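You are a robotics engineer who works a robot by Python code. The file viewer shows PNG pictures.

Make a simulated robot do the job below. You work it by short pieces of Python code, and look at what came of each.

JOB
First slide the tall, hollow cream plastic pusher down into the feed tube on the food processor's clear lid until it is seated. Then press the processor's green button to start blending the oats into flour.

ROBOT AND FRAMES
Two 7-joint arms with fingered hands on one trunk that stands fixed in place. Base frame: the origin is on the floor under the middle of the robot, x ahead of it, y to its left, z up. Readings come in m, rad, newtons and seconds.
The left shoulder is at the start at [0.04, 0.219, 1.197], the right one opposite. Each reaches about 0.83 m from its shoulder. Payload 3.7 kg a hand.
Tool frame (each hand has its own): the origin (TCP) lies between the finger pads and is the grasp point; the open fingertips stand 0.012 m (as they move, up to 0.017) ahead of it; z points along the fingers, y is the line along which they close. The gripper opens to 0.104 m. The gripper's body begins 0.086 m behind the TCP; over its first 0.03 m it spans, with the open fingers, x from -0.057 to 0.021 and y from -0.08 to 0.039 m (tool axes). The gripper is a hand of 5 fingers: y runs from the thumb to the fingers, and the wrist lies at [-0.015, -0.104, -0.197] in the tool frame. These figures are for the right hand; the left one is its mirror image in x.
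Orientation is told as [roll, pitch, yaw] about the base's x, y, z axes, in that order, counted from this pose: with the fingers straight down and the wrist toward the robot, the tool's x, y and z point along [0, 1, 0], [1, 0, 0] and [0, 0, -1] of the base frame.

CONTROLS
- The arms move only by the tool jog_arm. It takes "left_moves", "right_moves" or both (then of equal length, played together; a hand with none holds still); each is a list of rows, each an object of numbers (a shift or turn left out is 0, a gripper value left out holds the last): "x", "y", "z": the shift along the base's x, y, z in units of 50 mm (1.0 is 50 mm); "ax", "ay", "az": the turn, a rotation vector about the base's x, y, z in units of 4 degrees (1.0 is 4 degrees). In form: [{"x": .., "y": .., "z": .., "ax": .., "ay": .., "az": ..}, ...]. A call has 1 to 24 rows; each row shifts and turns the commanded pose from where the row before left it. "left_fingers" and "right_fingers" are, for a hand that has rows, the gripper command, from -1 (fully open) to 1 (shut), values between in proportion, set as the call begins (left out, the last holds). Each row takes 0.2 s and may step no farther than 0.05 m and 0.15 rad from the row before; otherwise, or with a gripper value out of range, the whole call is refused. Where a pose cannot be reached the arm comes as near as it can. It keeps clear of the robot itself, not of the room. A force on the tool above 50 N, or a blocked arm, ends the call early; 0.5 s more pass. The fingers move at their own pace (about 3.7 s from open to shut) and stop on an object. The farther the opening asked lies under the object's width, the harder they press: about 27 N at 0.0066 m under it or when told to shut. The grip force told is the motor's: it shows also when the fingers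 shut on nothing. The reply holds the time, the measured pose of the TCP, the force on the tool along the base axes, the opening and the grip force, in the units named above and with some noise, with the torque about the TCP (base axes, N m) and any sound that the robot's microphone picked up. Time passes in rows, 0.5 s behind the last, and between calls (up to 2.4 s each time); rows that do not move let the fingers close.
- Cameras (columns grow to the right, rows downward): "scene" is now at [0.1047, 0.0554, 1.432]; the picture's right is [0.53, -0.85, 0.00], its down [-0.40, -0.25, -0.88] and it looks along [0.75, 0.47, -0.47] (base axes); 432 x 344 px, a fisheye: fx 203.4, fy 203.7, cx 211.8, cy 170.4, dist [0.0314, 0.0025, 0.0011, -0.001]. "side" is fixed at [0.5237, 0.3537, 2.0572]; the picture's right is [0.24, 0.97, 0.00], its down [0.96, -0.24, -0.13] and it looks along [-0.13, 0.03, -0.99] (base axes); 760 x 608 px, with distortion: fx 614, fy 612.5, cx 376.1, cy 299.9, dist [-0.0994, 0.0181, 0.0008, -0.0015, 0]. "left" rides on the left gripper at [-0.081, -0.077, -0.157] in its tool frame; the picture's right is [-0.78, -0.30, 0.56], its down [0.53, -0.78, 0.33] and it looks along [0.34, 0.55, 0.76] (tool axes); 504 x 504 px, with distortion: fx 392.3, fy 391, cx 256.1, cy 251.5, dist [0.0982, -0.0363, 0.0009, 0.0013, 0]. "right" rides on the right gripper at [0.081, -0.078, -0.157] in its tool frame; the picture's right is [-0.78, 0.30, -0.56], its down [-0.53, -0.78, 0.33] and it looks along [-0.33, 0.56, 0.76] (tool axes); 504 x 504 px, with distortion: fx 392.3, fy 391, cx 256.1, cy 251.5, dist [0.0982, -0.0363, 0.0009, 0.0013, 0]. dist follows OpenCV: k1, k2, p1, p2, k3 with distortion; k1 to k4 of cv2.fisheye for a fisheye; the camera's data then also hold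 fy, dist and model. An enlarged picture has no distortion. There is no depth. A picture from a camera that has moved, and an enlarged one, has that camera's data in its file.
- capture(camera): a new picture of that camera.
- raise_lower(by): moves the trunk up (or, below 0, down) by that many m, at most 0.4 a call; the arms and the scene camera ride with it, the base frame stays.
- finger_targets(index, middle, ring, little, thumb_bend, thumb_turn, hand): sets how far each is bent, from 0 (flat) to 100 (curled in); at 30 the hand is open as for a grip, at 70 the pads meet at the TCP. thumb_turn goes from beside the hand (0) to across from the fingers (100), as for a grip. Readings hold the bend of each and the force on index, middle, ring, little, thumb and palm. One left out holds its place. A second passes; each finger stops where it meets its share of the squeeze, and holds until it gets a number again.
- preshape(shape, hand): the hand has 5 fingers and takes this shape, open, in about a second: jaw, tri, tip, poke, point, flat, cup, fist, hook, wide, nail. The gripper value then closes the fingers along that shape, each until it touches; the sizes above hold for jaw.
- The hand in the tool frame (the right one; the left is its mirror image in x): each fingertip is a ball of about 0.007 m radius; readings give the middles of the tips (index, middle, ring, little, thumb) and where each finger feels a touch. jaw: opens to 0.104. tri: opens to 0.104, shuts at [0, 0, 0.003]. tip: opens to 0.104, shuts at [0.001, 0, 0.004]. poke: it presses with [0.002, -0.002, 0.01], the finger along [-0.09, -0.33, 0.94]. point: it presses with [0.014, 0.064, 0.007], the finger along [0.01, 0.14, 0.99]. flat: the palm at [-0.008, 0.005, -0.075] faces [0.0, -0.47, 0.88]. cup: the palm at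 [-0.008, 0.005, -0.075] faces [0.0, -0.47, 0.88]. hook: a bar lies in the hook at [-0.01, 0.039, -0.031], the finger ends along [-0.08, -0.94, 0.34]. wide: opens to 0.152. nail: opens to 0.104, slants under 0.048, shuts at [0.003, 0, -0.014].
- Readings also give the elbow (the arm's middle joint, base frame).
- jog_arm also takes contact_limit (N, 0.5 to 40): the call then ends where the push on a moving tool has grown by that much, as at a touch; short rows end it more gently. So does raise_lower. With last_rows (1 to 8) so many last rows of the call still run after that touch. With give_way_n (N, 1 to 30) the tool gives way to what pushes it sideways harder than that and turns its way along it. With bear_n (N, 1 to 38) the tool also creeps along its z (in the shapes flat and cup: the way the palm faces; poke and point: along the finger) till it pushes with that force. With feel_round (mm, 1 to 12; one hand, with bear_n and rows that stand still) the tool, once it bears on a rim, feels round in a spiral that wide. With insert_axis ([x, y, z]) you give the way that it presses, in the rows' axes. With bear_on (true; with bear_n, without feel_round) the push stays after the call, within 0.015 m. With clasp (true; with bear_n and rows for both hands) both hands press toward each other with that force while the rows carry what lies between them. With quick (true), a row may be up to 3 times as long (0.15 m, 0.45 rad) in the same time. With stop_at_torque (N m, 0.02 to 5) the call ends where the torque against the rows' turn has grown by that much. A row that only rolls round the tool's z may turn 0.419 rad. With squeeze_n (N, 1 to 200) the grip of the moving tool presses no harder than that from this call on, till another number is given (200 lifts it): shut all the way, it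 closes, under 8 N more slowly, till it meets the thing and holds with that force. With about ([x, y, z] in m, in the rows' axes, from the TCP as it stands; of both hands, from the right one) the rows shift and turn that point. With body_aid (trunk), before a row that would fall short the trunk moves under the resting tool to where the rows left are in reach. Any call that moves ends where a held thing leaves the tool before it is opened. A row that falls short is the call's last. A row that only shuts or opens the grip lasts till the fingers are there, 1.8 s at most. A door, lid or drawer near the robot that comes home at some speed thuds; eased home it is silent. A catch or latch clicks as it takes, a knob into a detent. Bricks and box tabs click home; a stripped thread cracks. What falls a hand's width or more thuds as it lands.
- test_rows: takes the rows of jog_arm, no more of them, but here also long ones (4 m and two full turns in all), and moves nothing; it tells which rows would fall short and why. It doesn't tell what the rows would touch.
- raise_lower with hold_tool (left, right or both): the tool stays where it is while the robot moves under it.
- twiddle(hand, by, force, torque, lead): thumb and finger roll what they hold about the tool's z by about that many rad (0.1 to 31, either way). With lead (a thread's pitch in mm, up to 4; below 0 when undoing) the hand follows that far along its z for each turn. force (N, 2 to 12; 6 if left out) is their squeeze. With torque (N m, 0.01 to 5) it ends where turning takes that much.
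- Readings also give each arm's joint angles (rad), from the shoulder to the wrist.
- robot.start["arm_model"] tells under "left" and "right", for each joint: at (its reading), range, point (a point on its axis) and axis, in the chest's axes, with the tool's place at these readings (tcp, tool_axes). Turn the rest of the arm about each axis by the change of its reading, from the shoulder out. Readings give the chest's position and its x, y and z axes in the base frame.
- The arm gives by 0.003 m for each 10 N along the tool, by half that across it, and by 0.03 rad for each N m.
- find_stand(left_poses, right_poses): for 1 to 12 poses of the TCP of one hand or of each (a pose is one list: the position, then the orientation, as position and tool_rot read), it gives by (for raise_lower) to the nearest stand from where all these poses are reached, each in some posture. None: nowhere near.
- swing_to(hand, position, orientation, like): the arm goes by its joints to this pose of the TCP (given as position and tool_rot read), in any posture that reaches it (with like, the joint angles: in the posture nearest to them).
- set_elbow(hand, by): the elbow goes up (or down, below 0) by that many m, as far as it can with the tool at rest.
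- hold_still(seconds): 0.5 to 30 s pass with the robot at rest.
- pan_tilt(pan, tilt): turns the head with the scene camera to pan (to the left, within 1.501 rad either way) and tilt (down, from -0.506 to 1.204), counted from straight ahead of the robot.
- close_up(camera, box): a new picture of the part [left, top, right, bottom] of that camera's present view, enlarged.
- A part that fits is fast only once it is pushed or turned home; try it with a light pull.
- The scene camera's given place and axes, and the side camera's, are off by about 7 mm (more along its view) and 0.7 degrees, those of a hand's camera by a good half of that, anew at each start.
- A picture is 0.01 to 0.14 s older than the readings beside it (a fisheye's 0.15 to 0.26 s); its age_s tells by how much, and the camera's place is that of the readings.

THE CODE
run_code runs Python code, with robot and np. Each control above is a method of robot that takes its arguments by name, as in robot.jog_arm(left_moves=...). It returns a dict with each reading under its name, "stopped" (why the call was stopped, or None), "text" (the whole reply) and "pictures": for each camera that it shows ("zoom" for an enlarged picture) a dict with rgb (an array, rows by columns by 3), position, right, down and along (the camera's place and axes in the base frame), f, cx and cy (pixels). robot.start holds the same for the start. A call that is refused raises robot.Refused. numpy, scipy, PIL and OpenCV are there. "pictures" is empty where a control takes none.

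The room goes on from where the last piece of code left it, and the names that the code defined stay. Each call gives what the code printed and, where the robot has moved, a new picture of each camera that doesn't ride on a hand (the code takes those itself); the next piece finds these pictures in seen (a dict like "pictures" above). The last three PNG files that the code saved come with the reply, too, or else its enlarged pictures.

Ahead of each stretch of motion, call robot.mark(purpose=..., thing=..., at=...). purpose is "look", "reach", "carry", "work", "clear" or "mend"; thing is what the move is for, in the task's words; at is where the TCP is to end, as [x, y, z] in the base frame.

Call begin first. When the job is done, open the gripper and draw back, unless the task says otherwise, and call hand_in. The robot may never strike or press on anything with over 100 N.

Request:
begin()

```text
The code runs in /workdir/runs/start0.
time: 0.0
left_position: [0.3583, 0.4442, 1.3449]
left_tool_rot: [0.0, -0.001, 0.001]
left_contact_force: [-0.4, 0.0, -0.3]
left_wrist_torque: [0.03, -0.02, -0.01]
left_finger_gap: 0.1036
left_gripper_force: 0.0
left_shape: jaw
left_bend: [30.0, 30.0, 30.0, 30.0, 30.0, 97.0]
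left_finger forces: [0.0, 0.0, 0.0, 0.0, 0.0, 0.0]
left_fingertips: [[-0.0061, 0.0585, 0.0029], [0.0108, 0.059, 0.0035], [0.0278, 0.0609, -0.0003], [0.0429, 0.057, -0.0197], [-0.0005, -0.059, 0.0022]]
left_joint angles: [0.201, 2.093, 0.468, 1.511, 2.039, -1.566, 0.173]
left_elbow: [0.0233, 0.4878, 1.3647]
right_position: [0.3581, 0.051, 1.3152]
right_tool_rot: [-0.001, -0.001, 0.002]
right_contact_force: [0.0, 0.1, 0.4]
right_wrist_torque: [0.01, -0.01, -0.02]
right_finger_gap: 0.1038
right_gripper_force: 0.1
right_shape: jaw
right_bend: [30.0, 30.0, 30.0, 30.0, 30.0, 97.0]
right_finger forces: [0.1, 0.0, 0.0, 0.0, 0.0, 0.0]
right_fingertips: [[0.0066, 0.0585, 0.003], [-0.0112, 0.0591, 0.0034], [-0.0279, 0.0584, 0.0006], [-0.0431, 0.0569, -0.0184], [-0.0002, -0.0586, 0.002]]
right_joint angles: [2.417, 0.159, -1.407, 1.585, 1.775, -1.759, 1.464]
right_elbow: [0.2443, -0.2509, 1.4354]
trunk travel left (down, up): [-0.433, 0.038]
chest position: [0.0009, 0.0029, 1.1962]
chest axes: [[1.0, 0.0004, -0.0009], [-0.0004, 1.0, -0.0021], [0.0009, 0.0021, 1.0]]
head pan, tilt: [0.56, 0.487]
at 0 s; pictures: scene, side
```

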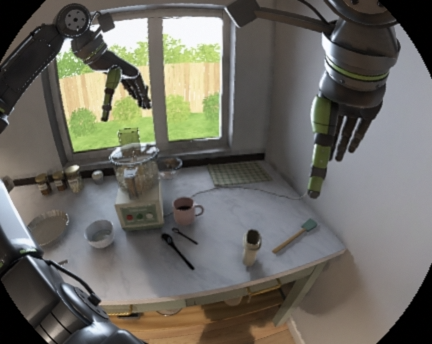

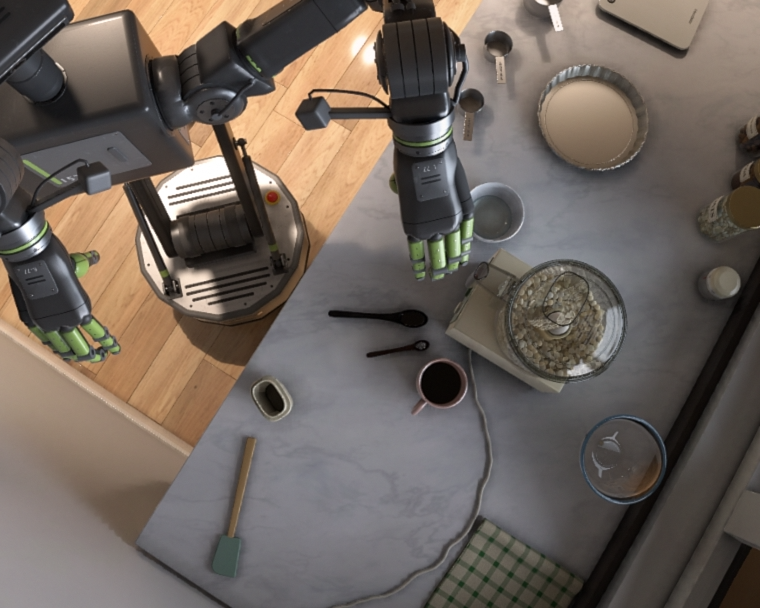

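```python
from PIL import Image
import cv2, json
print(robot.start.keys())
print(json.dumps(robot.start["arm_model"], default=str)[:3000])
for k,p in robot.start['pictures'].items():
    print(k, {a:b for a,b in p.items() if a!='rgb'})
def save(p,name):
    Image.fromarray(np.asarray(p['rgb']).astype(np.uint8)).save(name)
z1=robot.close_up(camera='side',box=[220,350,330,450])['pictures']['zoom']; save(z1,'z1.png')
z2=robot.close_up(camera='side',box=[430,230,650,410])['pictures']['zoom']; save(z2,'z2.png')
z3=robot.close_up(camera='scene',box=[90,115,190,240])['pictures']['zoom']; save(z3,'z3.png')
for z in (z1,z2,z3): print({a:b for a,b in z.items() if a!='rgb'}, np.asarray(z['rgb']).shape)
```

```text
dict_keys(['stopped', 'text', 'time', 'left_position', 'left_tool_rot', 'left_contact_force', 'left_wrist_torque', 'left_finger_gap', 'left_gripper_force', 'left_shape', 'left_bend', 'left_finger forces', 'left_fingertips', 'left_joint angles', 'left_elbow', 'right_position', 'right_tool_rot', 'right_contact_force', 'right_wrist_torque', 'right_finger_gap', 'right_gripper_force', 'right_shape', 'right_bend', 'right_finger forces', 'right_fingertips', 'right_joint angles', 'right_elbow', 'trunk travel left (down, up)', 'chest position', 'chest axes', 'head pan, tilt', 'pictures', 'arm_model'])
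{"left": {"at": [0.20001, 2.09352, 0.46722, 1.51076, 2.03837, -1.56504, 0.17296], "range": [[-1.15192, 2.96706], [-0.40143, 2.56563], [-2.56563, 2.56563], [0.03491, 2.51327], [-2.86234, 2.86234], [-2.00713, 2.00713], [-3.00197, 3.00197]], "point": [[0.0389, 0.1481, 0.0009], [0.0389, 0.2166, 0.0011], [0.0294, 0.299, 0.0478], [0.0232, 0.4866, 0.168], [0.0943, 0.4879, 0.2323], [0.2515, 0.4533, 0.3495], [0.2846, 0.4535, 0.3056]], "axis": [[0.0, -1.0, -0.0021], [0.9799, -0.0004, 0.1996], [0.0996, -0.8655, -0.491], [0.5957, 0.4471, -0.6673], [-0.7896, 0.1736, -0.5886], [-0.137, -0.9848, -0.1068], [-0.6027, -0.0027, 0.798]], "slides": [false, false, false, false, false, false, false], "tcp": [0.3561, 0.439, 0.1523], "tool_axes": [[-0.0004, 1.0, 0.0031], [1.0, 0.0004, 0.0011], [0.0011, 0.0031, -1.0]]}, "right": {"at": [2.41676, 0.15865, -1.40604, 1.58441, 1.7743, -1.75894, 1.46363], "range": [[-1.15192, 2.96706], [-0.40143, 2.56563], [-2.56563, 2.56563], [0.03491, 2.51327], [-2.86234, 2.86234], [-2.00713, 2.00713], [-3.00197, 3.00197]], "point": [[0.0389, -0.1531, 0.0003], [0.0389, -0.2217, 0.0002], [0.1011, -0.2368, 0.0705], [0.2459, -0.2528, 0.2393], [0.2563, -0.1643, 0.2745], [0.2506, 0.03, 0.3178], [0.2838, 0.0302, 0.2739]], "axis": [[0.0, -1.0, -0.0021], [0.7493, 0.0014, -0.6623], [0.654, -0.1595, 0.7395], [-0.7563, -0.1633, 0.6336], [-0.0286, 0.9757, 0.2174], [0.7931, -0.1102, 0.5991], [0.6031, 0.0036, -0.7977]], "slides": [false, false, false, false, false, false, false], "tcp": [0.3554, 0.0459, 0.1208], "tool_axes": [[0.0004, 1.0, 0.0048], [1.0, -0.0004, 0.0016], [0.0016, 0.0048, -1.0]]}}
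scene {'position': array([0.1047, 0.0554, 1.432 ]), 'right': array([ 0.5316, -0.847 ,  0.0013]), 'down': array([-0.3977, -0.251 , -0.8825]), 'along': array([ 0.7478,  0.4687, -0.4703]), 'f': 203.4, 'cx': 211.8, 'cy': 170.4, 'fy': 203.7, 'dist': array([ 0.0314,  0.0025,  0.0011, -0.001 ]), 'model': 'fisheye', 'age_s': 0.175}
right {'position': array([0.281 , 0.1319, 1.4732]), 'right': array([ 0.295 , -0.7763,  0.5571]), 'down': array([-0.7764, -0.5346, -0.3338]), 'along': array([ 0.5569, -0.3341, -0.7604]), 'f': 392.3, 'cx': 256.1, 'cy': 251.5, 'fy': 391.0, 'dist': array([ 0.0982, -0.0363,  0.0009,  0.0013,  0.    ]), 'model': 'radial', 'age_s': 0.046}
left {'position': array([0.2825, 0.3632, 1.5013]), 'right': array([-0.2974, -0.7772, -0.5547]), 'down': array([-0.7775,  0.5342, -0.3317]), 'along': array([ 0.5541,  0.3327, -0.7631]), 'f': 392.3, 'cx': 256.1, 'cy': 251.5, 'fy': 391.0, 'dist': array([ 0.0982, -0.0363,  0.0009,  0.0013,  0.    ]), 'model': 'radial', 'age_s': 0.035}
side {'position': array([0.5237, 0.3537, 2.0572]), 'right': array([0.2375, 0.9714, 0.    ]), 'down': array([ 0.9627, -0.2354, -0.1334]), 'along': array([-0.1296,  0.0317, -0.9911]), 'f': 614.0, 'cx': 376.1, 'cy': 299.9, 'fy': 612.5, 'dist': array([-0.0994,  0.0181,  0.0008, -0.0015,  0.    ]), 'model': 'radial', 'age_s': 0.02}
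{'position': array([0.5237, 0.3537, 2.0572]), 'right': array([0.2375, 0.9714, 0.    ]), 'down': array([ 0.9627, -0.2354, -0.1334]), 'along': array([-0.1296,  0.0317, -0.9911]), 'f': 3659.5, 'cx': 987.4, 'cy': -299.8, 'age_s': 0.02} (607, 760, 3)
{'position': array([0.5237, 0.3537, 2.0572]), 'right': array([0.2375, 0.9714, 0.    ]), 'down': array([ 0.9627, -0.2354, -0.1334]), 'along': array([-0.1296,  0.0317, -0.9911]), 'f': 2015.9, 'cx': -169.8, 'cy': 235.6, 'age_s': 0.02} (607, 760, 3)
{'position': array([0.1047, 0.0554, 1.432 ]), 'right': array([ 0.5316, -0.847 ,  0.0013]), 'down': array([-0.3977, -0.251 , -0.8825]), 'along': array([ 0.7478,  0.4687, -0.4703]), 'f': 605.4, 'cx': 460.7, 'cy': 189.7, 'age_s': 0.175} (432, 432, 3)
at 0 s; pictures: z1.png, z2.png, z3.png
```

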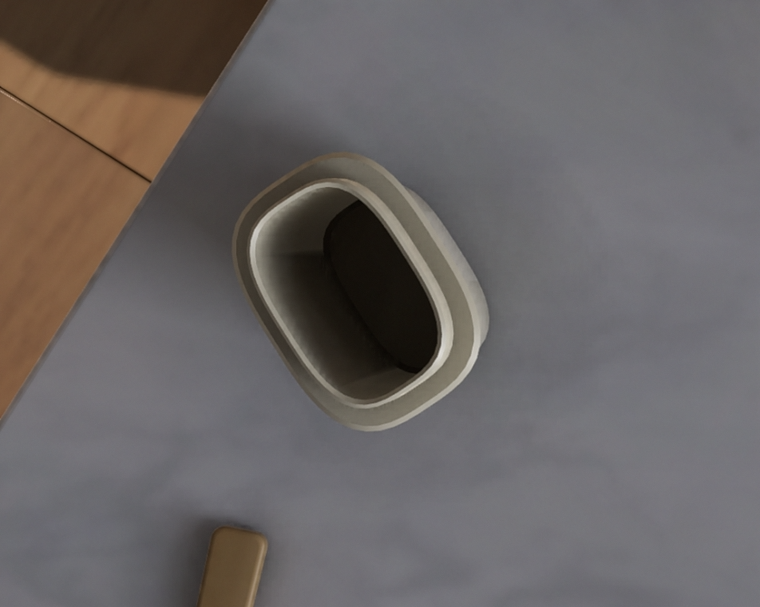

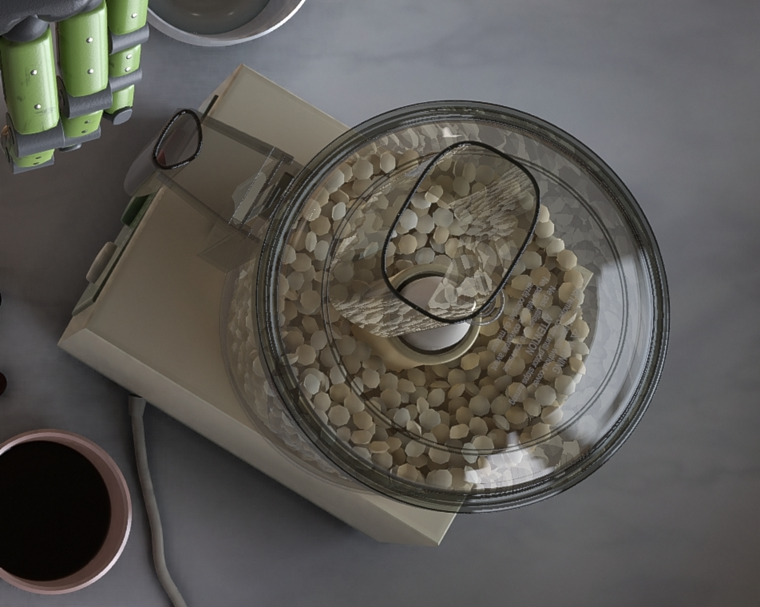

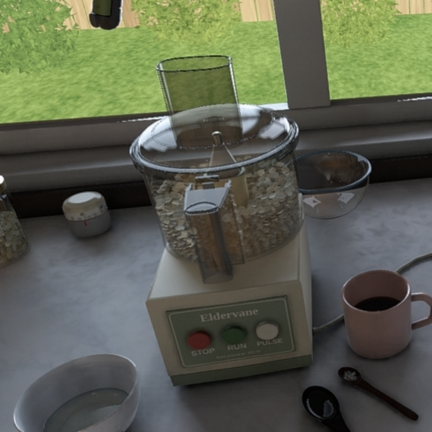

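```python
z4=robot.close_up(camera='scene',box=[225,220,280,275])['pictures']['zoom']; save(z4,'z4.png')
pl=robot.capture(camera='left')['pictures']['left']; save(pl,'pl.png')
pr=robot.capture(camera='right')['pictures']['right']; save(pr,'pr.png')
for z in (z4,pl,pr): print({a:b for a,b in z.items() if a!='rgb'}, np.asarray(z['rgb']).shape)
```

```text
{'position': array([0.1047, 0.0554, 1.432 ]), 'right': array([ 0.5316, -0.847 ,  0.0013]), 'down': array([-0.3977, -0.251 , -0.8825]), 'along': array([ 0.7478,  0.4687, -0.4703]), 'f': 1300.6, 'cx': -73.6, 'cy': -323.2, 'age_s': 0.175} (432, 432, 3)
{'position': array([0.2825, 0.3632, 1.5013]), 'right': array([-0.2974, -0.7772, -0.5547]), 'down': array([-0.7775,  0.5342, -0.3317]), 'along': array([ 0.5541,  0.3327, -0.7631]), 'f': 392.3, 'cx': 256.1, 'cy': 251.5, 'fy': 391.0, 'dist': array([ 0.0982, -0.0363,  0.0009,  0.0013,  0.    ]), 'model': 'radial', 'age_s': 0.035} (504, 504, 3)
{'position': array([0.281 , 0.1319, 1.4732]), 'right': array([ 0.295 , -0.7763,  0.5571]), 'down': array([-0.7764, -0.5346, -0.3338]), 'along': array([ 0.5569, -0.3341, -0.7604]), 'f': 392.3, 'cx': 256.1, 'cy': 251.5, 'fy': 391.0, 'dist': array([ 0.0982, -0.0363,  0.0009,  0.0013,  0.    ]), 'model': 'radial', 'age_s': 0.046} (504, 504, 3)
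at 0 s; pictures: z4.png, pl.png, pr.png
```

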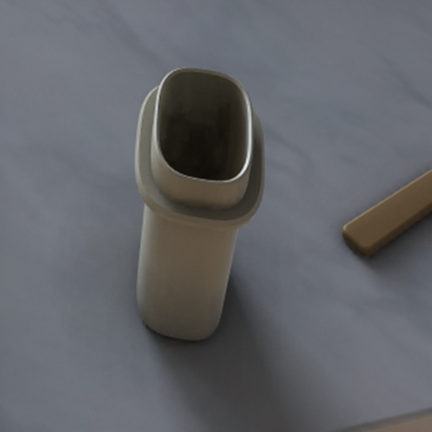

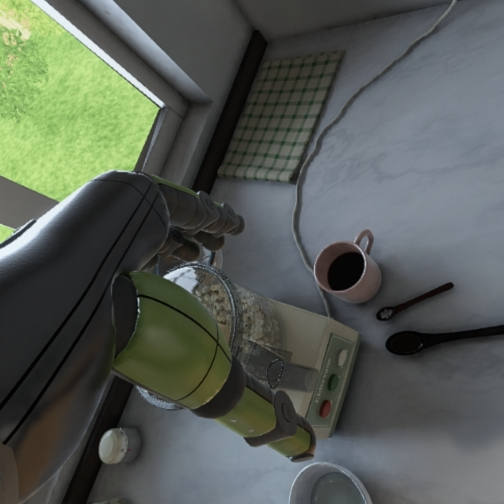

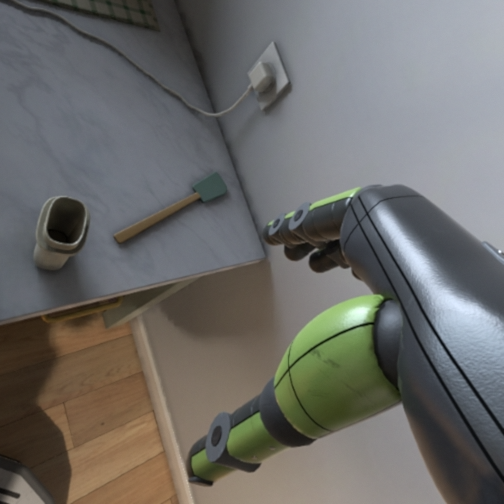

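```python
z5=robot.close_up(camera='right',box=[15,185,110,280])['pictures']['zoom']; save(z5,'z5.png')
z6=robot.close_up(camera='left',box=[270,320,390,440])['pictures']['zoom']; save(z6,'z6.png')
z7=robot.close_up(camera='scene',box=[102,117,162,177])['pictures']['zoom']; save(z7,'z7.png')
for z in (z5,z6,z7): print({a:b for a,b in z.items() if a!='rgb'}, np.asarray(z['rgb']).shape)
def ray(p,u,v):
    K=np.array([[p['f'],0,p['cx']],[0,p.get('fy',p['f']),p['cy']],[0,0,1]])
    pt=np.array([[[u,v]]],float)
    if 'dist' in p and p.get('model')=='fisheye':
        x,y=cv2.fisheye.undistortPoints(pt,K,np.array(p['dist']))[0,0]
    elif 'dist' in p:
        x,y=cv2.undistortPoints(pt,K,np.array(p['dist']))[0,0]
    else:
        x,y=(u-p['cx'])/p['f'],(v-p['cy'])/p['f']
    d=x*np.array(p['right'])+y*np.array(p['down'])+np.array(p['along'])
    return np.array(p['position'],float), d/np.linalg.norm(d)
def tri(*obs):
    A=np.zeros((3,3));b=np.zeros(3);R=[]
    for p,u,v in obs:
        o,d=ray(p,u,v);M=np.eye(3)-np.outer(d,d);A+=M;b+=M@o;R.append((o,M))
    X=np.linalg.solve(A,b)
    return X,[round(float(np.linalg.norm(M@(X-o))),4) for o,M in R]
def onz(p,u,v,z):
    o,d=ray(p,u,v);return o+d*(z-o[2])/d[2]
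def proj(p,X):
    X=np.atleast_2d(X)-np.array(p['position'])
    c=np.stack([X@np.array(p['right']),X@np.array(p['down']),X@np.array(p['along'])],1)
    K=np.array([[p['f'],0,p['cx']],[0,p.get('fy',p['f']),p['cy']],[0,0,1]])
    if 'dist' in p and p.get('model')=='fisheye':
        return cv2.fisheye.projectPoints(c.reshape(-1,1,3),np.zeros(3),np.zeros(3),K,np.array(p['dist']))[0].reshape(-1,2)
    if 'dist' in p:
        return cv2.projectPoints(c.reshape(-1,1,3),np.zeros(3),np.zeros(3),K,np.array(p['dist']))[0].reshape(-1,2)
    return np.stack([c[:,0]/c[:,2]*p['f']+p['cx'],c[:,1]/c[:,2]*p['f']+p['cy']],1)
np.set_printoptions(precision=4,suppress=True)
print('pusher top',tri((z1,347,294),(z4,204,125)))
print('tube top',tri((z2,461,231),(z3,194,64)))
```

```text
{'position': array([0.281 , 0.1319, 1.4732]), 'right': array([ 0.295 , -0.7763,  0.5571]), 'down': array([-0.7764, -0.5346, -0.3338]), 'along': array([ 0.5569, -0.3341, -0.7604]), 'f': 2101.2, 'cx': 1265.8, 'cy': 352.7, 'age_s': 0.046} (504, 504, 3)
{'position': array([0.2825, 0.3632, 1.5013]), 'right': array([-0.2974, -0.7772, -0.5547]), 'down': array([-0.7775,  0.5342, -0.3317]), 'along': array([ 0.5541,  0.3327, -0.7631]), 'f': 1670.3, 'cx': -57.7, 'cy': -286.3, 'age_s': 0.035} (504, 504, 3)
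{'position': array([0.1047, 0.0554, 1.432 ]), 'right': array([ 0.5316, -0.847 ,  0.0013]), 'down': array([-0.3977, -0.251 , -0.8825]), 'along': array([ 0.7478,  0.4687, -0.4703]), 'f': 1208.7, 'cx': 733.5, 'cy': 372.2, 'age_s': 0.175} (432, 432, 3)
pusher top (array([0.5085, 0.1686, 0.9999]), [0.0009, 0.0009])
tube top (array([0.4799, 0.6248, 1.2505]), [0.0039, 0.0039])
at 0 s; pictures: z5.png, z6.png, z7.png
```

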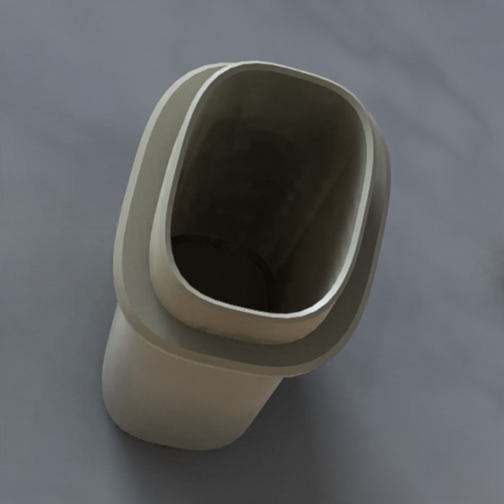

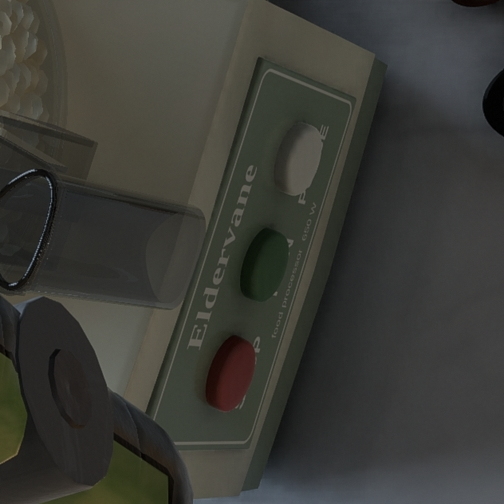

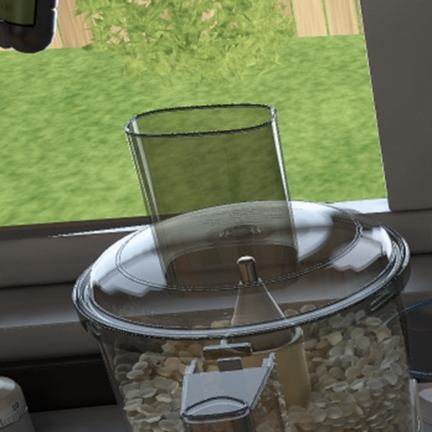

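```python
print('pusher top',tri((z1,347,294),(z4,204,125),(z5,268,190)))
print(tri((z1,347,294),(z5,268,190)),tri((z4,204,125),(z5,268,190)))
print('tube top',tri((z2,461,231),(z7,201,119)))
print('green',tri((z3,234,336),(z6,270,265)))
print('red',tri((z3,199,341),(z6,236,373)))
print('white',tri((z3,267,331),(z6,304,160)))
z8=robot.close_up(camera='scene',box=[114,192,168,236])['pictures']['zoom']; save(z8,'z8.png')
z9=robot.close_up(camera='side',box=[520,255,615,345])['pictures']['zoom']; save(z9,'z9.png')
z10=robot.close_up(camera='left',box=[120,230,290,420])['pictures']['zoom']; save(z10,'z10.png')
for z in (z8,z9,z10): print({a:b for a,b in z.items() if a!='rgb'}, np.asarray(z['rgb']).shape)
```

```text
pusher top (array([0.5081, 0.1684, 0.9994]), [0.001, 0.0011, 0.0009])
(array([0.5082, 0.1685, 0.9967]), [0.0004, 0.0004]) (array([0.5054, 0.1672, 1.0035]), [0.0004, 0.0004])
tube top (array([0.48  , 0.6244, 1.2517]), [0.0038, 0.0038])
green (array([0.4169, 0.5597, 0.9573]), [0.0022, 0.0022])
red (array([0.3905, 0.5854, 0.9581]), [0.0014, 0.0014])
white (array([0.4423, 0.5337, 0.9578]), [0.0024, 0.0024])
{'position': array([0.1047, 0.0554, 1.432 ]), 'right': array([ 0.5316, -0.847 ,  0.0013]), 'down': array([-0.3977, -0.251 , -0.8825]), 'along': array([ 0.7478,  0.4687, -0.4703]), 'f': 1366.5, 'cx': 731.6, 'cy': -102.9, 'age_s': 0.175} (432, 432, 3)
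{'position': array([0.5237, 0.3537, 2.0572]), 'right': array([0.2375, 0.9714, 0.    ]), 'down': array([ 0.9627, -0.2354, -0.1334]), 'along': array([-0.1296,  0.0317, -0.9911]), 'f': 4060.7, 'cx': -903.2, 'cy': 302.9, 'age_s': 0.02} (607, 760, 3)
{'position': array([0.2825, 0.3632, 1.5013]), 'right': array([-0.2974, -0.7772, -0.5547]), 'down': array([-0.7775,  0.5342, -0.3317]), 'along': array([ 0.5541,  0.3327, -0.7631]), 'f': 1054.1, 'cx': 387.5, 'cy': 57.9, 'age_s': 0.035} (504, 504, 3)
at 0 s; pictures: z8.png, z9.png, z10.png
```

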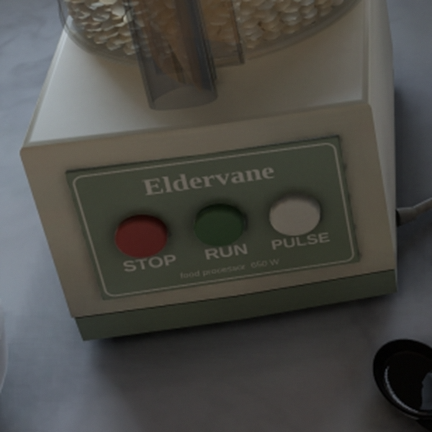

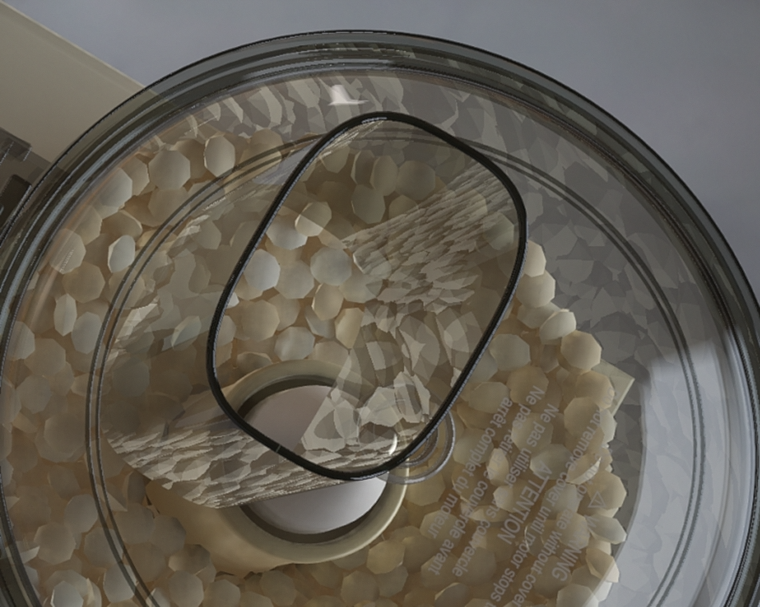

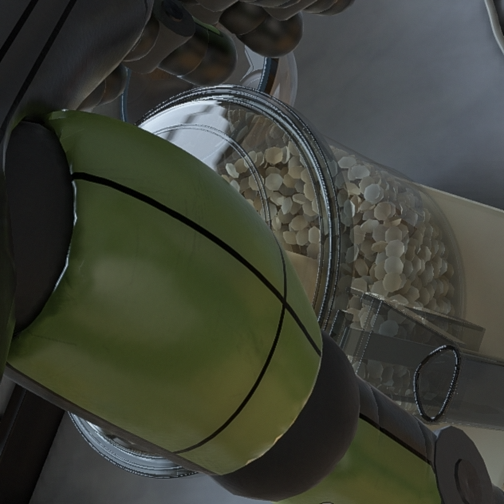

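```python
from scipy.optimize import least_squares
from scipy.ndimage import map_coordinates, gaussian_filter
def se(cx,cy,a,b,th,n,N=180):
    t=np.linspace(0,2*np.pi,N,endpoint=False)
    r=(np.abs(np.cos(t)/a)**n+np.abs(np.sin(t)/b)**n)**(-1/n)
    return np.stack([cx+r*np.cos(t+th),cy+r*np.sin(t+th)],1)
def se_res(q,P):
    cx,cy,a,b,th,n=q
    d=P[:,:2]-[cx,cy];t=np.arctan2(d[:,1],d[:,0])-th
    r=(np.abs(np.cos(t)/a)**n+np.abs(np.sin(t)/b)**n)**(-1/n)
    return np.hypot(*d.T)-r
def fit_se(P,th0,a=.035,b=.025):
    s=least_squares(se_res,[*P[:,:2].mean(0),a,b,th0,3],args=(P,),x_scale=[.01,.01,.01,.01,.3,2],loss='soft_l1',f_scale=.0003)
    return s.x,np.std(s.fun)
g=gaussian_filter(np.asarray(z9['rgb']).astype(float).mean(2),1.5)
man=[(385,116),(440,133),(490,165),(519,210),(520,260),(495,325),(455,392),(415,445),(375,470),(335,473),(280,450),(235,418),(212,370),(218,310),(255,240),(295,175),(340,130)]
P=np.array([onz(z9,u,v,1.25) for u,v in man])
q,sd=fit_se(P,-0.8);print(q,np.degrees(q[4]),sd)
C=se(*q,N=120);uv=proj(z9,np.c_[C,np.full(len(C),1.25)]);c=uv.mean(0)
pts=[]
for w in uv:
    d=(w-c)/np.linalg.norm(w-c);s=np.linspace(-8,8,65)
    val=map_coordinates(g,[(w[1]+s*d[1]),(w[0]+s*d[0])],order=1)
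    pts.append(w+d*s[np.argmin(val)])
tube_side=np.array(pts)
P=np.array([onz(z9,u,v,1.25) for u,v in tube_side])
qt,sd=fit_se(P,-0.8);print('tube',qt,np.degrees(qt[4]),sd)
# pusher
top1=[(335,178),(365,187),(395,215),(425,260),(448,305),(453,335),(443,365),(410,392),(375,406),(345,405),(315,383),(280,335),(255,285),(247,252),(256,222),(290,195)]
fl1=[(340,152),(375,162),(410,195),(445,250),(472,305),(479,340),(468,375),(425,411),(380,430),(345,426),(305,392),(265,333),(238,278),(233,240),(248,203),(295,168)]
P=np.array([onz(z1,u,v,0.999) for u,v in top1]);qp,sd=fit_se(P,0.3);print('top',qp,np.degrees(qp[4]),sd)
P=np.array([onz(z1,u,v,0.98) for u,v in fl1]);qf,sd=fit_se(P,0.3);print('flange',qf,np.degrees(qf[4]),sd)
top5=[(250,61),(290,67),(335,84),(362,105),(373,145),(370,195),(354,255),(333,300),(300,317),(255,315),(205,298),(177,273),(165,235),(170,180),(186,120),(210,77)]
P=np.array([onz(z5,u,v,0.999) for u,v in top5]);q,sd=fit_se(P,0.3);print('top5',q,np.degrees(q[4]),sd)
fl5=[(215,64),(185,74),(155,108),(130,175),(115,240),(115,285),(135,325),(180,355),(240,373),(295,376),(335,355),(362,315),(383,245),(392,185),(385,140)]
for zz in (.975,.98,.985):
    P=np.array([onz(z5,u,v,zz) for u,v in fl5]);q,sd=fit_se(P,0.3);print('fl5',zz,q,np.degrees(q[4]),sd)
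```

```text
[ 0.477   0.6275  0.0365  0.0248 -0.7948  2.9399] -45.53824184531209 0.00012205202754548442
tube [ 0.4769  0.6273  0.0363  0.0246 -0.7908  3.1005] -45.306646632367446 0.00011931826480938773
top [0.508  0.1702 0.033  0.0228 0.3571 2.9314] 20.460732576891104 0.00026188704376499356
flange [0.5076 0.1686 0.04   0.0282 0.334  3.0005] 19.1384693500492 0.00014522746612393337
top5 [0.5085 0.1675 0.031  0.0203 0.3758 2.9918] 21.531547417074037 0.0002585654120876757
fl5 0.975 [0.5119 0.168  0.0393 0.028  0.3458 2.9027] 19.810388371778032 0.0002251121274604156
fl5 0.98 [0.5096 0.1676 0.0389 0.0277 0.3458 2.9028] 19.810828372377923 0.00022283489938429416
fl5 0.985 [0.5072 0.1673 0.0385 0.0274 0.3458 2.9028] 19.811291422544457 0.00022055785332029956
at 0 s; pictures: none, as the robot has not moved
```

```python
S=robot.start['pictures']
print('spatula end',tri((z1,240,530),(z4,350,240)))
print('spat', tri((S['side'],224,576),(S['scene'],314,221),(S['right'],223,183)))
print('spat end', tri((S['side'],250,438),(S['right'],117,239)))
print('spoon end', tri((S['side'],329,313),(S['scene'],193,268)))
print('spoon2 end', tri((S['side'],367,355),(S['scene'],197,243),(S['left'],453,285)))
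print('table corner', tri((S['side'],137,544),(S['scene'],345,250),(S['right'],266,259)))
def up(p,name,k=2,lines=[],gain=1.0,crop=None):
    im=np.clip(np.asarray(p['rgb']).astype(float)*gain,0,255).astype(np.uint8)
    im=cv2.resize(im,None,fx=k,fy=k,interpolation=cv2.INTER_CUBIC)
    for L,col in lines:
        uv=(proj(p,L)+.5)*k-.5
        for w in uv:
            if np.all(np.abs(w)<1e4): cv2.circle(im,(int(round(w[0])),int(round(w[1]))),1,col,-1)
    if crop: im=im[crop[1]*k:crop[3]*k,crop[0]*k:crop[2]*k]
    Image.fromarray(im).save(name)
def ring(cx,cy,a,b,th,z,n=3,N=90):
    C=se(cx,cy,a,b,th,n,N);return np.c_[C,np.full(len(C),z)]
th=np.radians(19.6)
def model(cx,cy,zt=.999,zf=.982,z0=.86):
    return [(ring(cx,cy,.031,.0203,th,zt),(255,0,0)),(ring(cx,cy,.039,.0277,th,zf),(0,255,0)),(ring(cx,cy,.0335,.022,th,z0),(0,128,255))]
up(z4,'a.png',2,model(.5078,.1674),1.6);up(z5,'b.png',2,model(.5085,.1675),1.6);up(z1,'c.png',1,model(.5078,.1686),1.6)
```

```text
spatula end (array([0.5687, 0.1065, 0.9047]), [0.0011, 0.0011])
spat (array([ 0.8024, -0.0015,  0.8962]), [0.0026, 0.0048, 0.0058])
spat end (array([0.5684, 0.1039, 0.906 ]), [0.0013, 0.0013])
spoon end (array([0.3786, 0.2962, 0.9103]), [0.0029, 0.0029])
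spoon2 end (array([0.4745, 0.3528, 0.9016]), [0.0056, 0.0056, 0.0085])
table corner (array([ 0.7136, -0.1522,  0.8821]), [0.0038, 0.0053, 0.0021])
at 0 s; pictures: a.png, b.png, c.png
```

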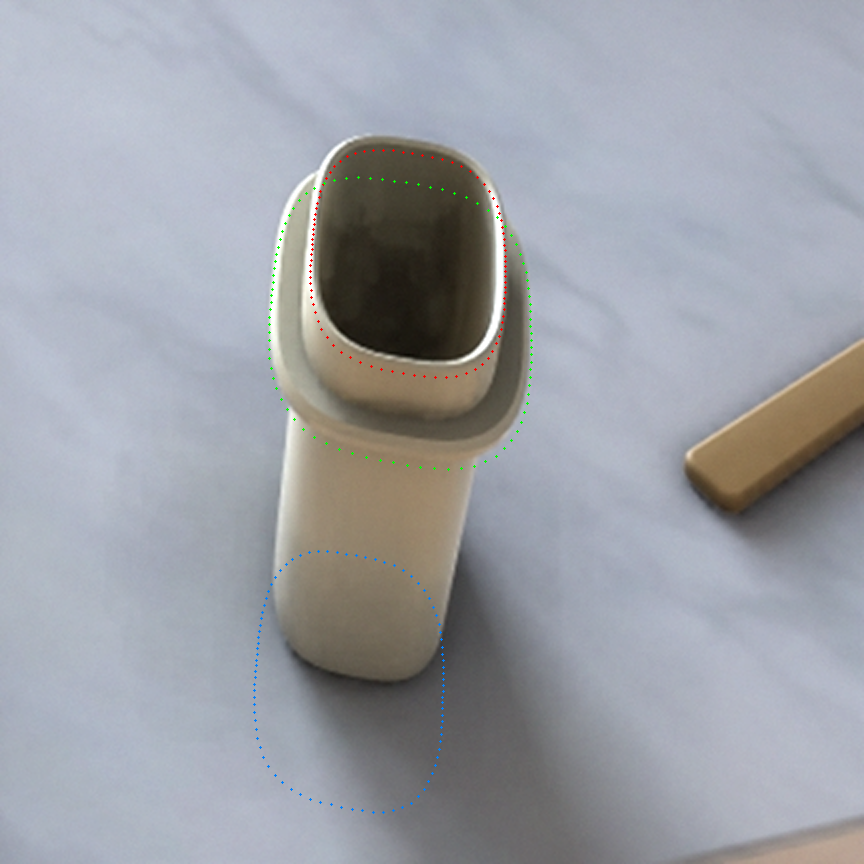

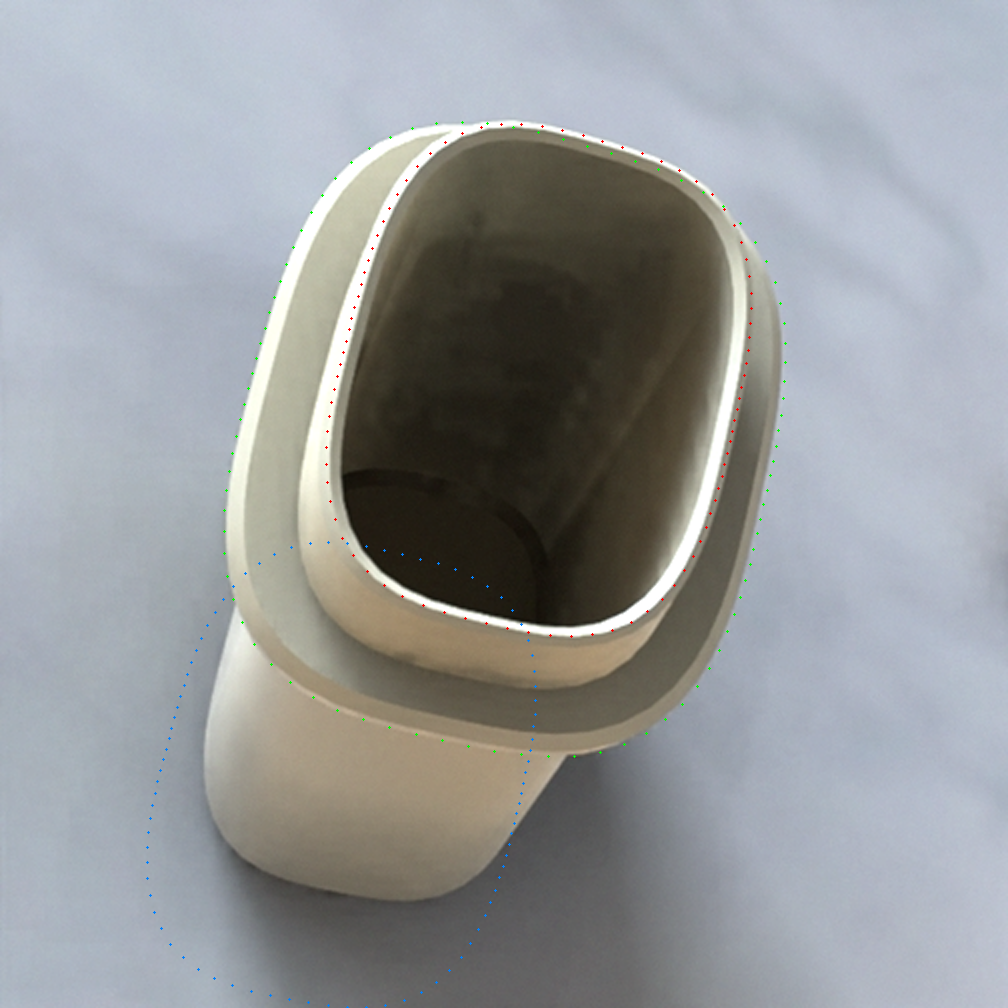

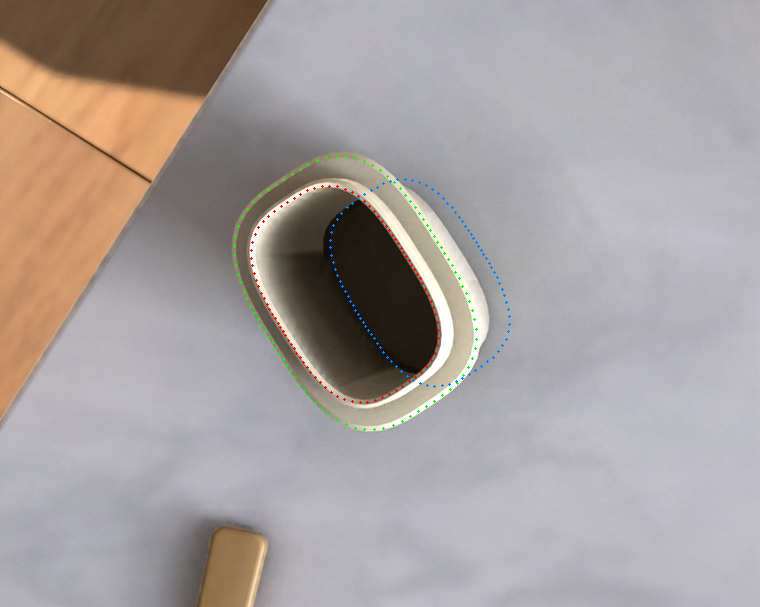

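```python
from scipy.spatial.transform import Rotation as Rot, Slerp
R0=np.array([[0,1,0],[1,0,0],[0,0,-1]],float).T
def Rtool(rpy): return Rot.from_euler('xyz',rpy).as_matrix()@R0
def rpy_of(R): return Rot.from_matrix(R@R0.T).as_euler('xyz')
def row(dp,rv): 
    return dict(x=float(dp[0]/.05),y=float(dp[1]/.05),z=float(dp[2]/.05),ax=float(np.degrees(rv[0])/4),ay=float(np.degrees(rv[1])/4),az=float(np.degrees(rv[2])/4))
def rows_from(poses):
    out=[]
    for (p0,r0),(p1,r1) in zip(poses[:-1],poses[1:]):
        out.append(row(np.array(p1)-np.array(p0),(Rot.from_euler('xyz',r1)*Rot.from_euler('xyz',r0).inv()).as_rotvec()))
    return out
st=robot.start
p0=(st['left_position'],st['left_tool_rot'])
yg=np.radians(19.6-90); yt=np.radians(44.7)
poses=[p0,([.508,.168,1.07],[0,0,yg]),([.508,.168,.995],[0,0,yg]),([.508,.168,1.1],[0,0,yg]),([.49,.4,1.37],[0,0,-.2]),([.478,.626,1.38],[0,0,yt]),([.478,.626,1.265],[0,0,yt])]
print(robot.test_rows(left_moves=rows_from(poses))['text'])
print(robot.find_stand(left_poses=[list(map(float,list(p)+list(r))) for p,r in poses[1:]])['text'])
```

```text
left hand would fall short: row 5 (row 5: joint 2 at its end (1 is at the shoulder); short by 0.025 m and 0.105 rad; another posture of the arm reaches the last pose; with body_aid the robot looks for a place from which the rows are in reach)
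left fingertips at the last pose, as now bent (base frame): [[0.523, 0.662, 1.264], [0.511, 0.674, 1.263], [0.5, 0.687, 1.267], [0.487, 0.696, 1.286], [0.435, 0.584, 1.265]]
by: None
at 0 s; pictures: scene, side
```

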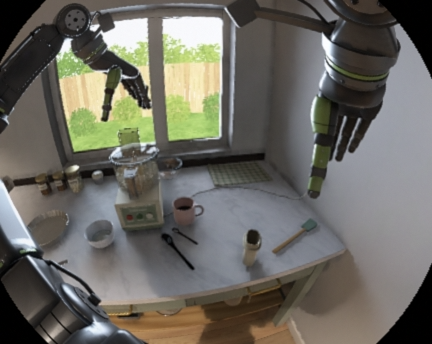

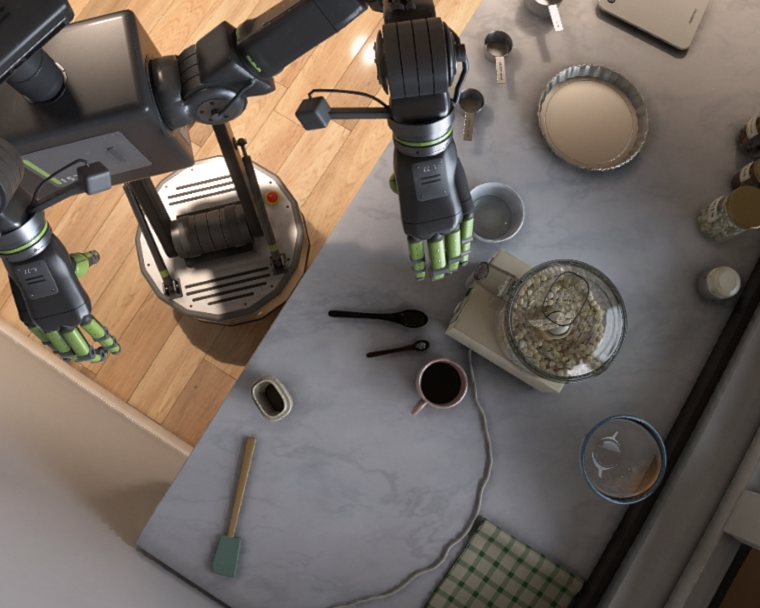

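```python
AM=robot.start['arm_model']
def fk(q,hand='left',chest=None,full=False):
    m=AM[hand];R=np.eye(3);t=np.zeros(3);pts=[]
    for i in range(7):
        a=np.array(m['axis'][i]);a=a/np.linalg.norm(a);p=np.array(m['point'][i])
        pts.append(R@p+t)
        Ri=Rot.from_rotvec(a*(q[i]-m['at'][i])).as_matrix()
        t=t+R@(p-Ri@p);R=R@Ri
    c=np.array(st['chest position']) if chest is None else np.array(chest);CA=np.array(st['chest axes']).T
    P=c+CA@(R@np.array(m['tcp'])+t);Rt=CA@R@np.array(m['tool_axes']).T
    if full: return P,Rt,[c+CA@x for x in pts]
    return P,Rt
print(fk(st['left_joint angles']))
lo,hi=np.array(AM['left']['range']).T
def ik(p,rpy,q0,hand='left',dz=0,margin=0.03):
    Rt=Rtool(rpy);c=np.array(st['chest position'])+[0,0,dz]
    def f(q):
        P,R=fk(q,hand,c);return np.r_[(P-p),0.3*Rot.from_matrix(R@Rt.T).as_rotvec(),1e-3*(q-q0)]
    s=least_squares(f,np.clip(q0,lo+margin+1e-3,hi-margin-1e-3),bounds=(lo+margin,hi-margin))
    return s.x,np.linalg.norm(s.fun[:6])
q0=np.array(st['left_joint angles'])
for dz in (0,0.035):
  for yaw in (44.7,-45.3,134.7,-135.3):
    for z in (1.26,1.355,1.37):
        q,e=ik(np.array([.478,.626,z]),[0,0,np.radians(yaw)],q0,dz=dz)
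        print(dz,yaw,z,q.round(2),round(e,4),fk(q,full=True)[2][3])
for yaw in (-70.4,19.6,109.6):
    q,e=ik(np.array([.508,.168,.995]),[0,0,np.radians(yaw)],q0,dz=.035);print(yaw,q.round(2),round(e,4),fk(q,full=True)[2][3])
for z in (1.35,1.36,1.37,1.38):
    print(z,robot.find_stand(left_poses=[[.478,.626,z,0,0,float(yt)]])['text'])
print(robot.find_stand(left_poses=[[.508,.168,.995,0,0,float(yg)]])['text'])
```

```text
(array([0.3566, 0.4421, 1.3475]), array([[ 0.0001,  1.    ,  0.0007],
       [ 1.    , -0.0001,  0.0003],
       [ 0.0003,  0.0007, -1.    ]]))
0 44.7 1.26 [-0.36  2.23  0.33  0.98  1.84 -1.24  0.5 ] 0.0 [0.1282 0.4663 1.3764]
0 44.7 1.355 [-0.6   2.46  0.46  0.35  2.04 -1.47  0.17] 0.0001 [0.1967 0.413  1.3941]
0 44.7 1.37 [-0.69  2.52  0.5   0.13  2.07 -1.53  0.07] 0.0043 [0.2214 0.3968 1.3881]
0 -45.3 1.26 [-0.88  2.27  0.8   0.13  2.52 -1.83 -1.4 ] 0.0494 [0.2149 0.4524 1.3236]
0 -45.3 1.355 [-0.73  2.33  0.97  0.13  2.29 -1.88 -1.31] 0.0856 [0.2015 0.4384 1.361 ]
0 -45.3 1.37 [-0.72  2.34  1.12  0.13  2.14 -1.9  -1.29] 0.0921 [0.1992 0.436  1.3663]
0 134.7 1.26 [-0.98  2.54  0.76  0.25  1.42 -1.98  1.62] 0.033 [0.2713 0.389  1.3335]
0 134.7 1.355 [-0.79  2.54  0.66  0.35  1.42 -1.98  1.58] 0.0747 [0.241  0.3902 1.3739]
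0 134.7 1.37 [-0.77  2.54  0.67  0.35  1.4  -1.98  1.57] 0.0821 [0.237  0.39   1.3785]
0 -135.3 1.26 [-0.71  2.49 -0.14  0.6   2.83 -1.98 -2.96] 0.1419 [0.2175 0.4146 1.3738]
0 -135.3 1.355 [-0.56  2.54 -0.19  0.63  2.83 -1.98 -2.94] 0.1854 [0.1926 0.4034 1.4062]
0 -135.3 1.37 [-0.53  2.54 -0.19  0.63  2.83 -1.98 -2.93] 0.1931 [0.1882 0.4033 1.4093]
0.035 44.7 1.26 [-0.34  2.17  0.3   1.09  1.78 -1.18  0.58] 0.0 [0.1185 0.4784 1.3635]
0.035 44.7 1.355 [-0.46  2.35  0.4   0.69  1.96 -1.36  0.34] 0.0 [0.1575 0.4395 1.3937]
0.035 44.7 1.37 [-0.5   2.39  0.42  0.58  1.99 -1.4   0.28] 0.0 [0.1698 0.4303 1.3959]
0.035 -45.3 1.26 [-0.95  2.25  0.84  0.13  2.52 -1.81 -1.43] 0.0386 [0.2192 0.457  1.3083]
0.035 -45.3 1.355 [-0.77  2.32  0.71  0.13  2.55 -1.86 -1.35] 0.0711 [0.2067 0.4437 1.3479]
0.035 -45.3 1.37 [-0.74  2.33  0.66  0.13  2.59 -1.86 -1.34] 0.0772 [0.2045 0.4415 1.3536]
0.035 134.7 1.26 [-1.08  2.54  0.98  0.19  1.25 -1.98  1.62] 0.021 [0.2837 0.3867 1.3133]
0.035 134.7 1.355 [-0.85  2.54  0.66  0.32  1.46 -1.98  1.6 ] 0.0581 [0.2513 0.3902 1.3615]
0.035 134.7 1.37 [-0.82  2.54  0.66  0.34  1.45 -1.98  1.6 ] 0.0651 [0.2467 0.3903 1.3671]
0.035 -135.3 1.26 [-0.78  2.46 -0.11  0.57  2.83 -1.98 -2.97] 0.128 [0.2263 0.4202 1.3578]
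0.035 -135.3 1.355 [-0.61  2.53 -0.19  0.63  2.83 -1.98 -2.95] 0.1684 [0.203  0.4041 1.3975]
0.035 -135.3 1.37 [-0.58  2.54 -0.19  0.63  2.83 -1.98 -2.95] 0.1755 [0.1986 0.4034 1.4016]
-70.4 [-1.12  2.43  0.75  1.61  2.55 -0.59 -1.  ] 0.0 [0.2703 0.4166 1.2916]
19.6 [-1.12  2.54  0.88  1.98  1.05 -1.13  1.88] 0.009 [0.288  0.3877 1.3023]
109.6 [-1.12  2.54  0.98  1.77  1.73 -1.61  2.91] 0.1081 [0.2879 0.3867 1.304 ]
1.35 by: None
1.36 by: None
1.37 by: None
1.38 by: None
by: 0.0
at 0 s; pictures: scene, side
```

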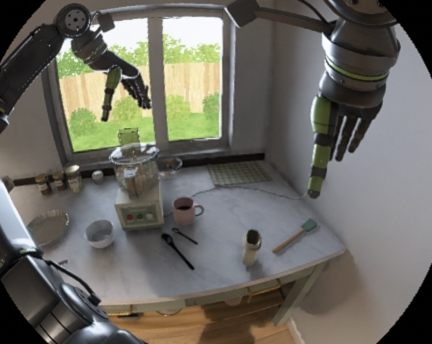

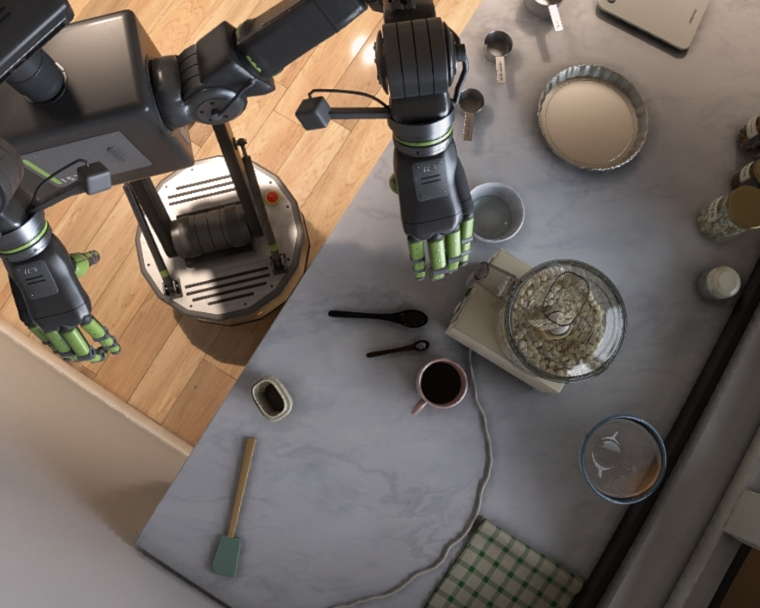

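```python
for dz in (0.036,):
  for zt in (1.35,1.36,1.37,1.38,1.39):
    poses=[p0,([.508,.168,1.07-dz],[0,0,yg]),([.508,.168,.998-dz],[0,0,yg]),([.508,.168,1.1-dz],[0,0,yg]),([.45,.4,1.33-dz],[0,0,-.1]),([.43,.55,zt-dz],[0,0,.6]),([.478,.626,zt-dz],[0,0,yt]),([.478,.626,1.265-dz],[0,0,yt])]
    print(zt,robot.test_rows(left_moves=rows_from(poses))['text'].split('\n')[0])
for z in (1.28,1.30,1.32,1.33,1.34):
    print(z,robot.find_stand(left_poses=[[.478,.626,z,0,0,float(yt)]])['text'])
```

```text
1.35 every row is in reach
1.36 every row is in reach
1.37 every row is in reach
1.38 every row is in reach
1.39 every row is in reach
1.28 by: 0.0
1.3 by: 0.0
1.32 by: None
1.33 by: None
1.34 by: None
at 0 s; pictures: scene, side
```

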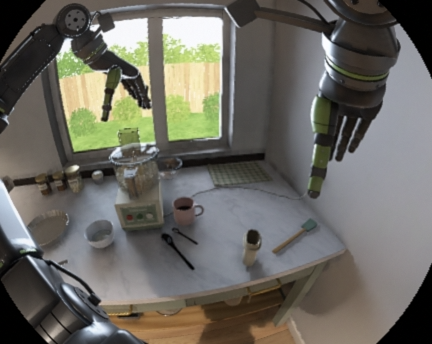

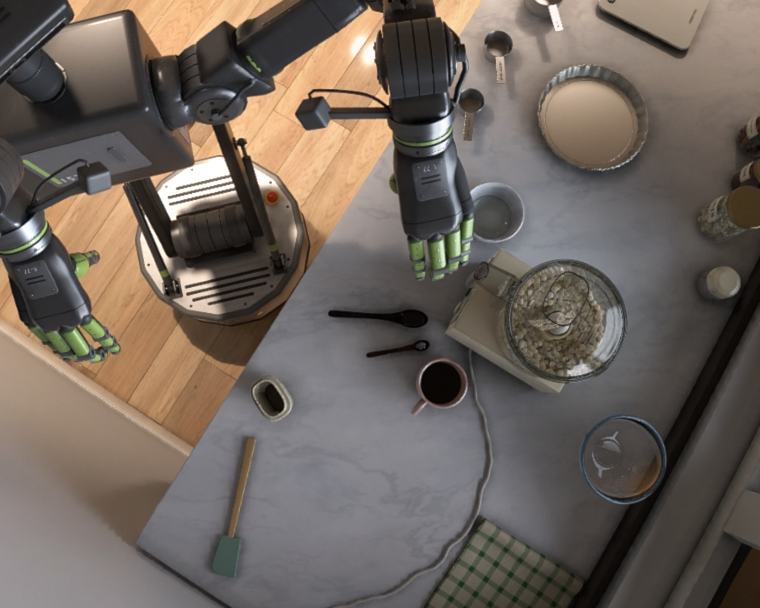

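```python
def show(r,keys=('time','stopped','left_position','left_tool_rot','left_contact_force','left_wrist_torque','left_finger_gap','left_gripper_force','left_bend','left_finger forces','left_fingertips','left_joint angles','left_elbow','chest position','trunk travel left (down, up)')):
    for k in keys:
        if k in r: print(k,r[k])
    for k in r:
        if k not in st and k not in keys: print('*',k,r[k])
def cur(r): return np.array(r['left_position'],float),np.array(r['left_tool_rot'],float)
def bez(ctrl,s):
    c=[np.array(x,float) for x in ctrl]
    while len(c)>1: c=[a*(1-s)+b*s for a,b in zip(c[:-1],c[1:])]
    return c[0]
def path(ctrl,r0,r1,n,rot_span=(0,1)):
    ss=np.linspace(0,1,400);B=np.array([bez(ctrl,s) for s in ss]);L=np.r_[0,np.cumsum(np.linalg.norm(np.diff(B,axis=0),axis=1))]+ss*1e-9
    sl=Slerp([0,1],Rot.from_euler('xyz',[r0,r1]));out=[]
    for i in range(n+1):
        t=i/n;e=0.3*t+0.7*(1-np.cos(np.pi*t))/2
        w=np.clip((e-rot_span[0])/(rot_span[1]-rot_span[0]),0,1)
        out.append((bez(ctrl,np.interp(e*L[-1],L,ss)),sl(w).as_euler('xyz')))
    return out
def maxstep(rows): return max(np.linalg.norm([r['x'],r['y'],r['z']])*.05 for r in rows),max(np.radians(np.linalg.norm([r['ax'],r['ay'],r['az']])*4) for r in rows)
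pre=np.array([.5062,.1673,1.045])
robot.mark(purpose='reach',thing='cream plastic pusher',at=[.506,.167,1.001])
r=robot.preshape(shape='tri',hand='left')
p,o=cur(r)
rows=rows_from(path([p,pre+[0,0,.16],pre],o,[0,0,yg],16,(0,.9)));print(maxstep(rows))
t=robot.test_rows(left_moves=rows)['text'];print(t)
if 'every row' in t:
    r=robot.jog_arm(left_moves=rows,left_fingers=-0.35);show(r)
    r_pre=r
    pl2=robot.capture(camera='left')['pictures']['left'];save(pl2,'pl.png')
    pr2=robot.capture(camera='right')['pictures']['right'];save(pr2,'pr.png')
```

```text
(np.float64(0.03967450199309266), np.float64(0.11891536817130403))
every row is in reach
left fingertips at the last pose, as now bent (base frame): [[0.516, 0.11, 1.044], [0.533, 0.115, 1.043], [0.526, 0.182, 1.099], [0.537, 0.188, 1.103], [0.485, 0.223, 1.045]]
time 5.3
stopped None
left_position [0.505, 0.1669, 1.0475]
left_tool_rot [-0.001, -0.002, -1.228]
left_contact_force [0.3, -0.6, -0.6]
left_wrist_torque [-0.02, -0.02, -0.01]
left_finger_gap 0.0696
left_gripper_force 0.0
left_bend [43.0, 43.0, 95.0, 96.0, 44.0, 99.0]
left_finger forces [0.0, 0.0, 0.1, 0.0, 0.0, 0.0]
left_fingertips [[-0.0096, 0.0425, 0.0045], [0.0088, 0.0417, 0.0038], [0.0255, -0.0076, -0.0555], [0.0357, -0.007, -0.0624], [0.0004, -0.0429, 0.0034]]
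left_joint angles [-1.005, 2.361, 0.902, 1.632, 2.414, -0.803, -0.792]
left_elbow [0.2464, 0.4308, 1.3127]
chest position [0.0029, 0.0021, 1.1956]
trunk travel left (down, up) [-0.433, 0.038]
* left joints allow a turn about the tool's z of [0.698, -0.524]
at 5 s; pictures: scene, side, pl.png, pr.png
```

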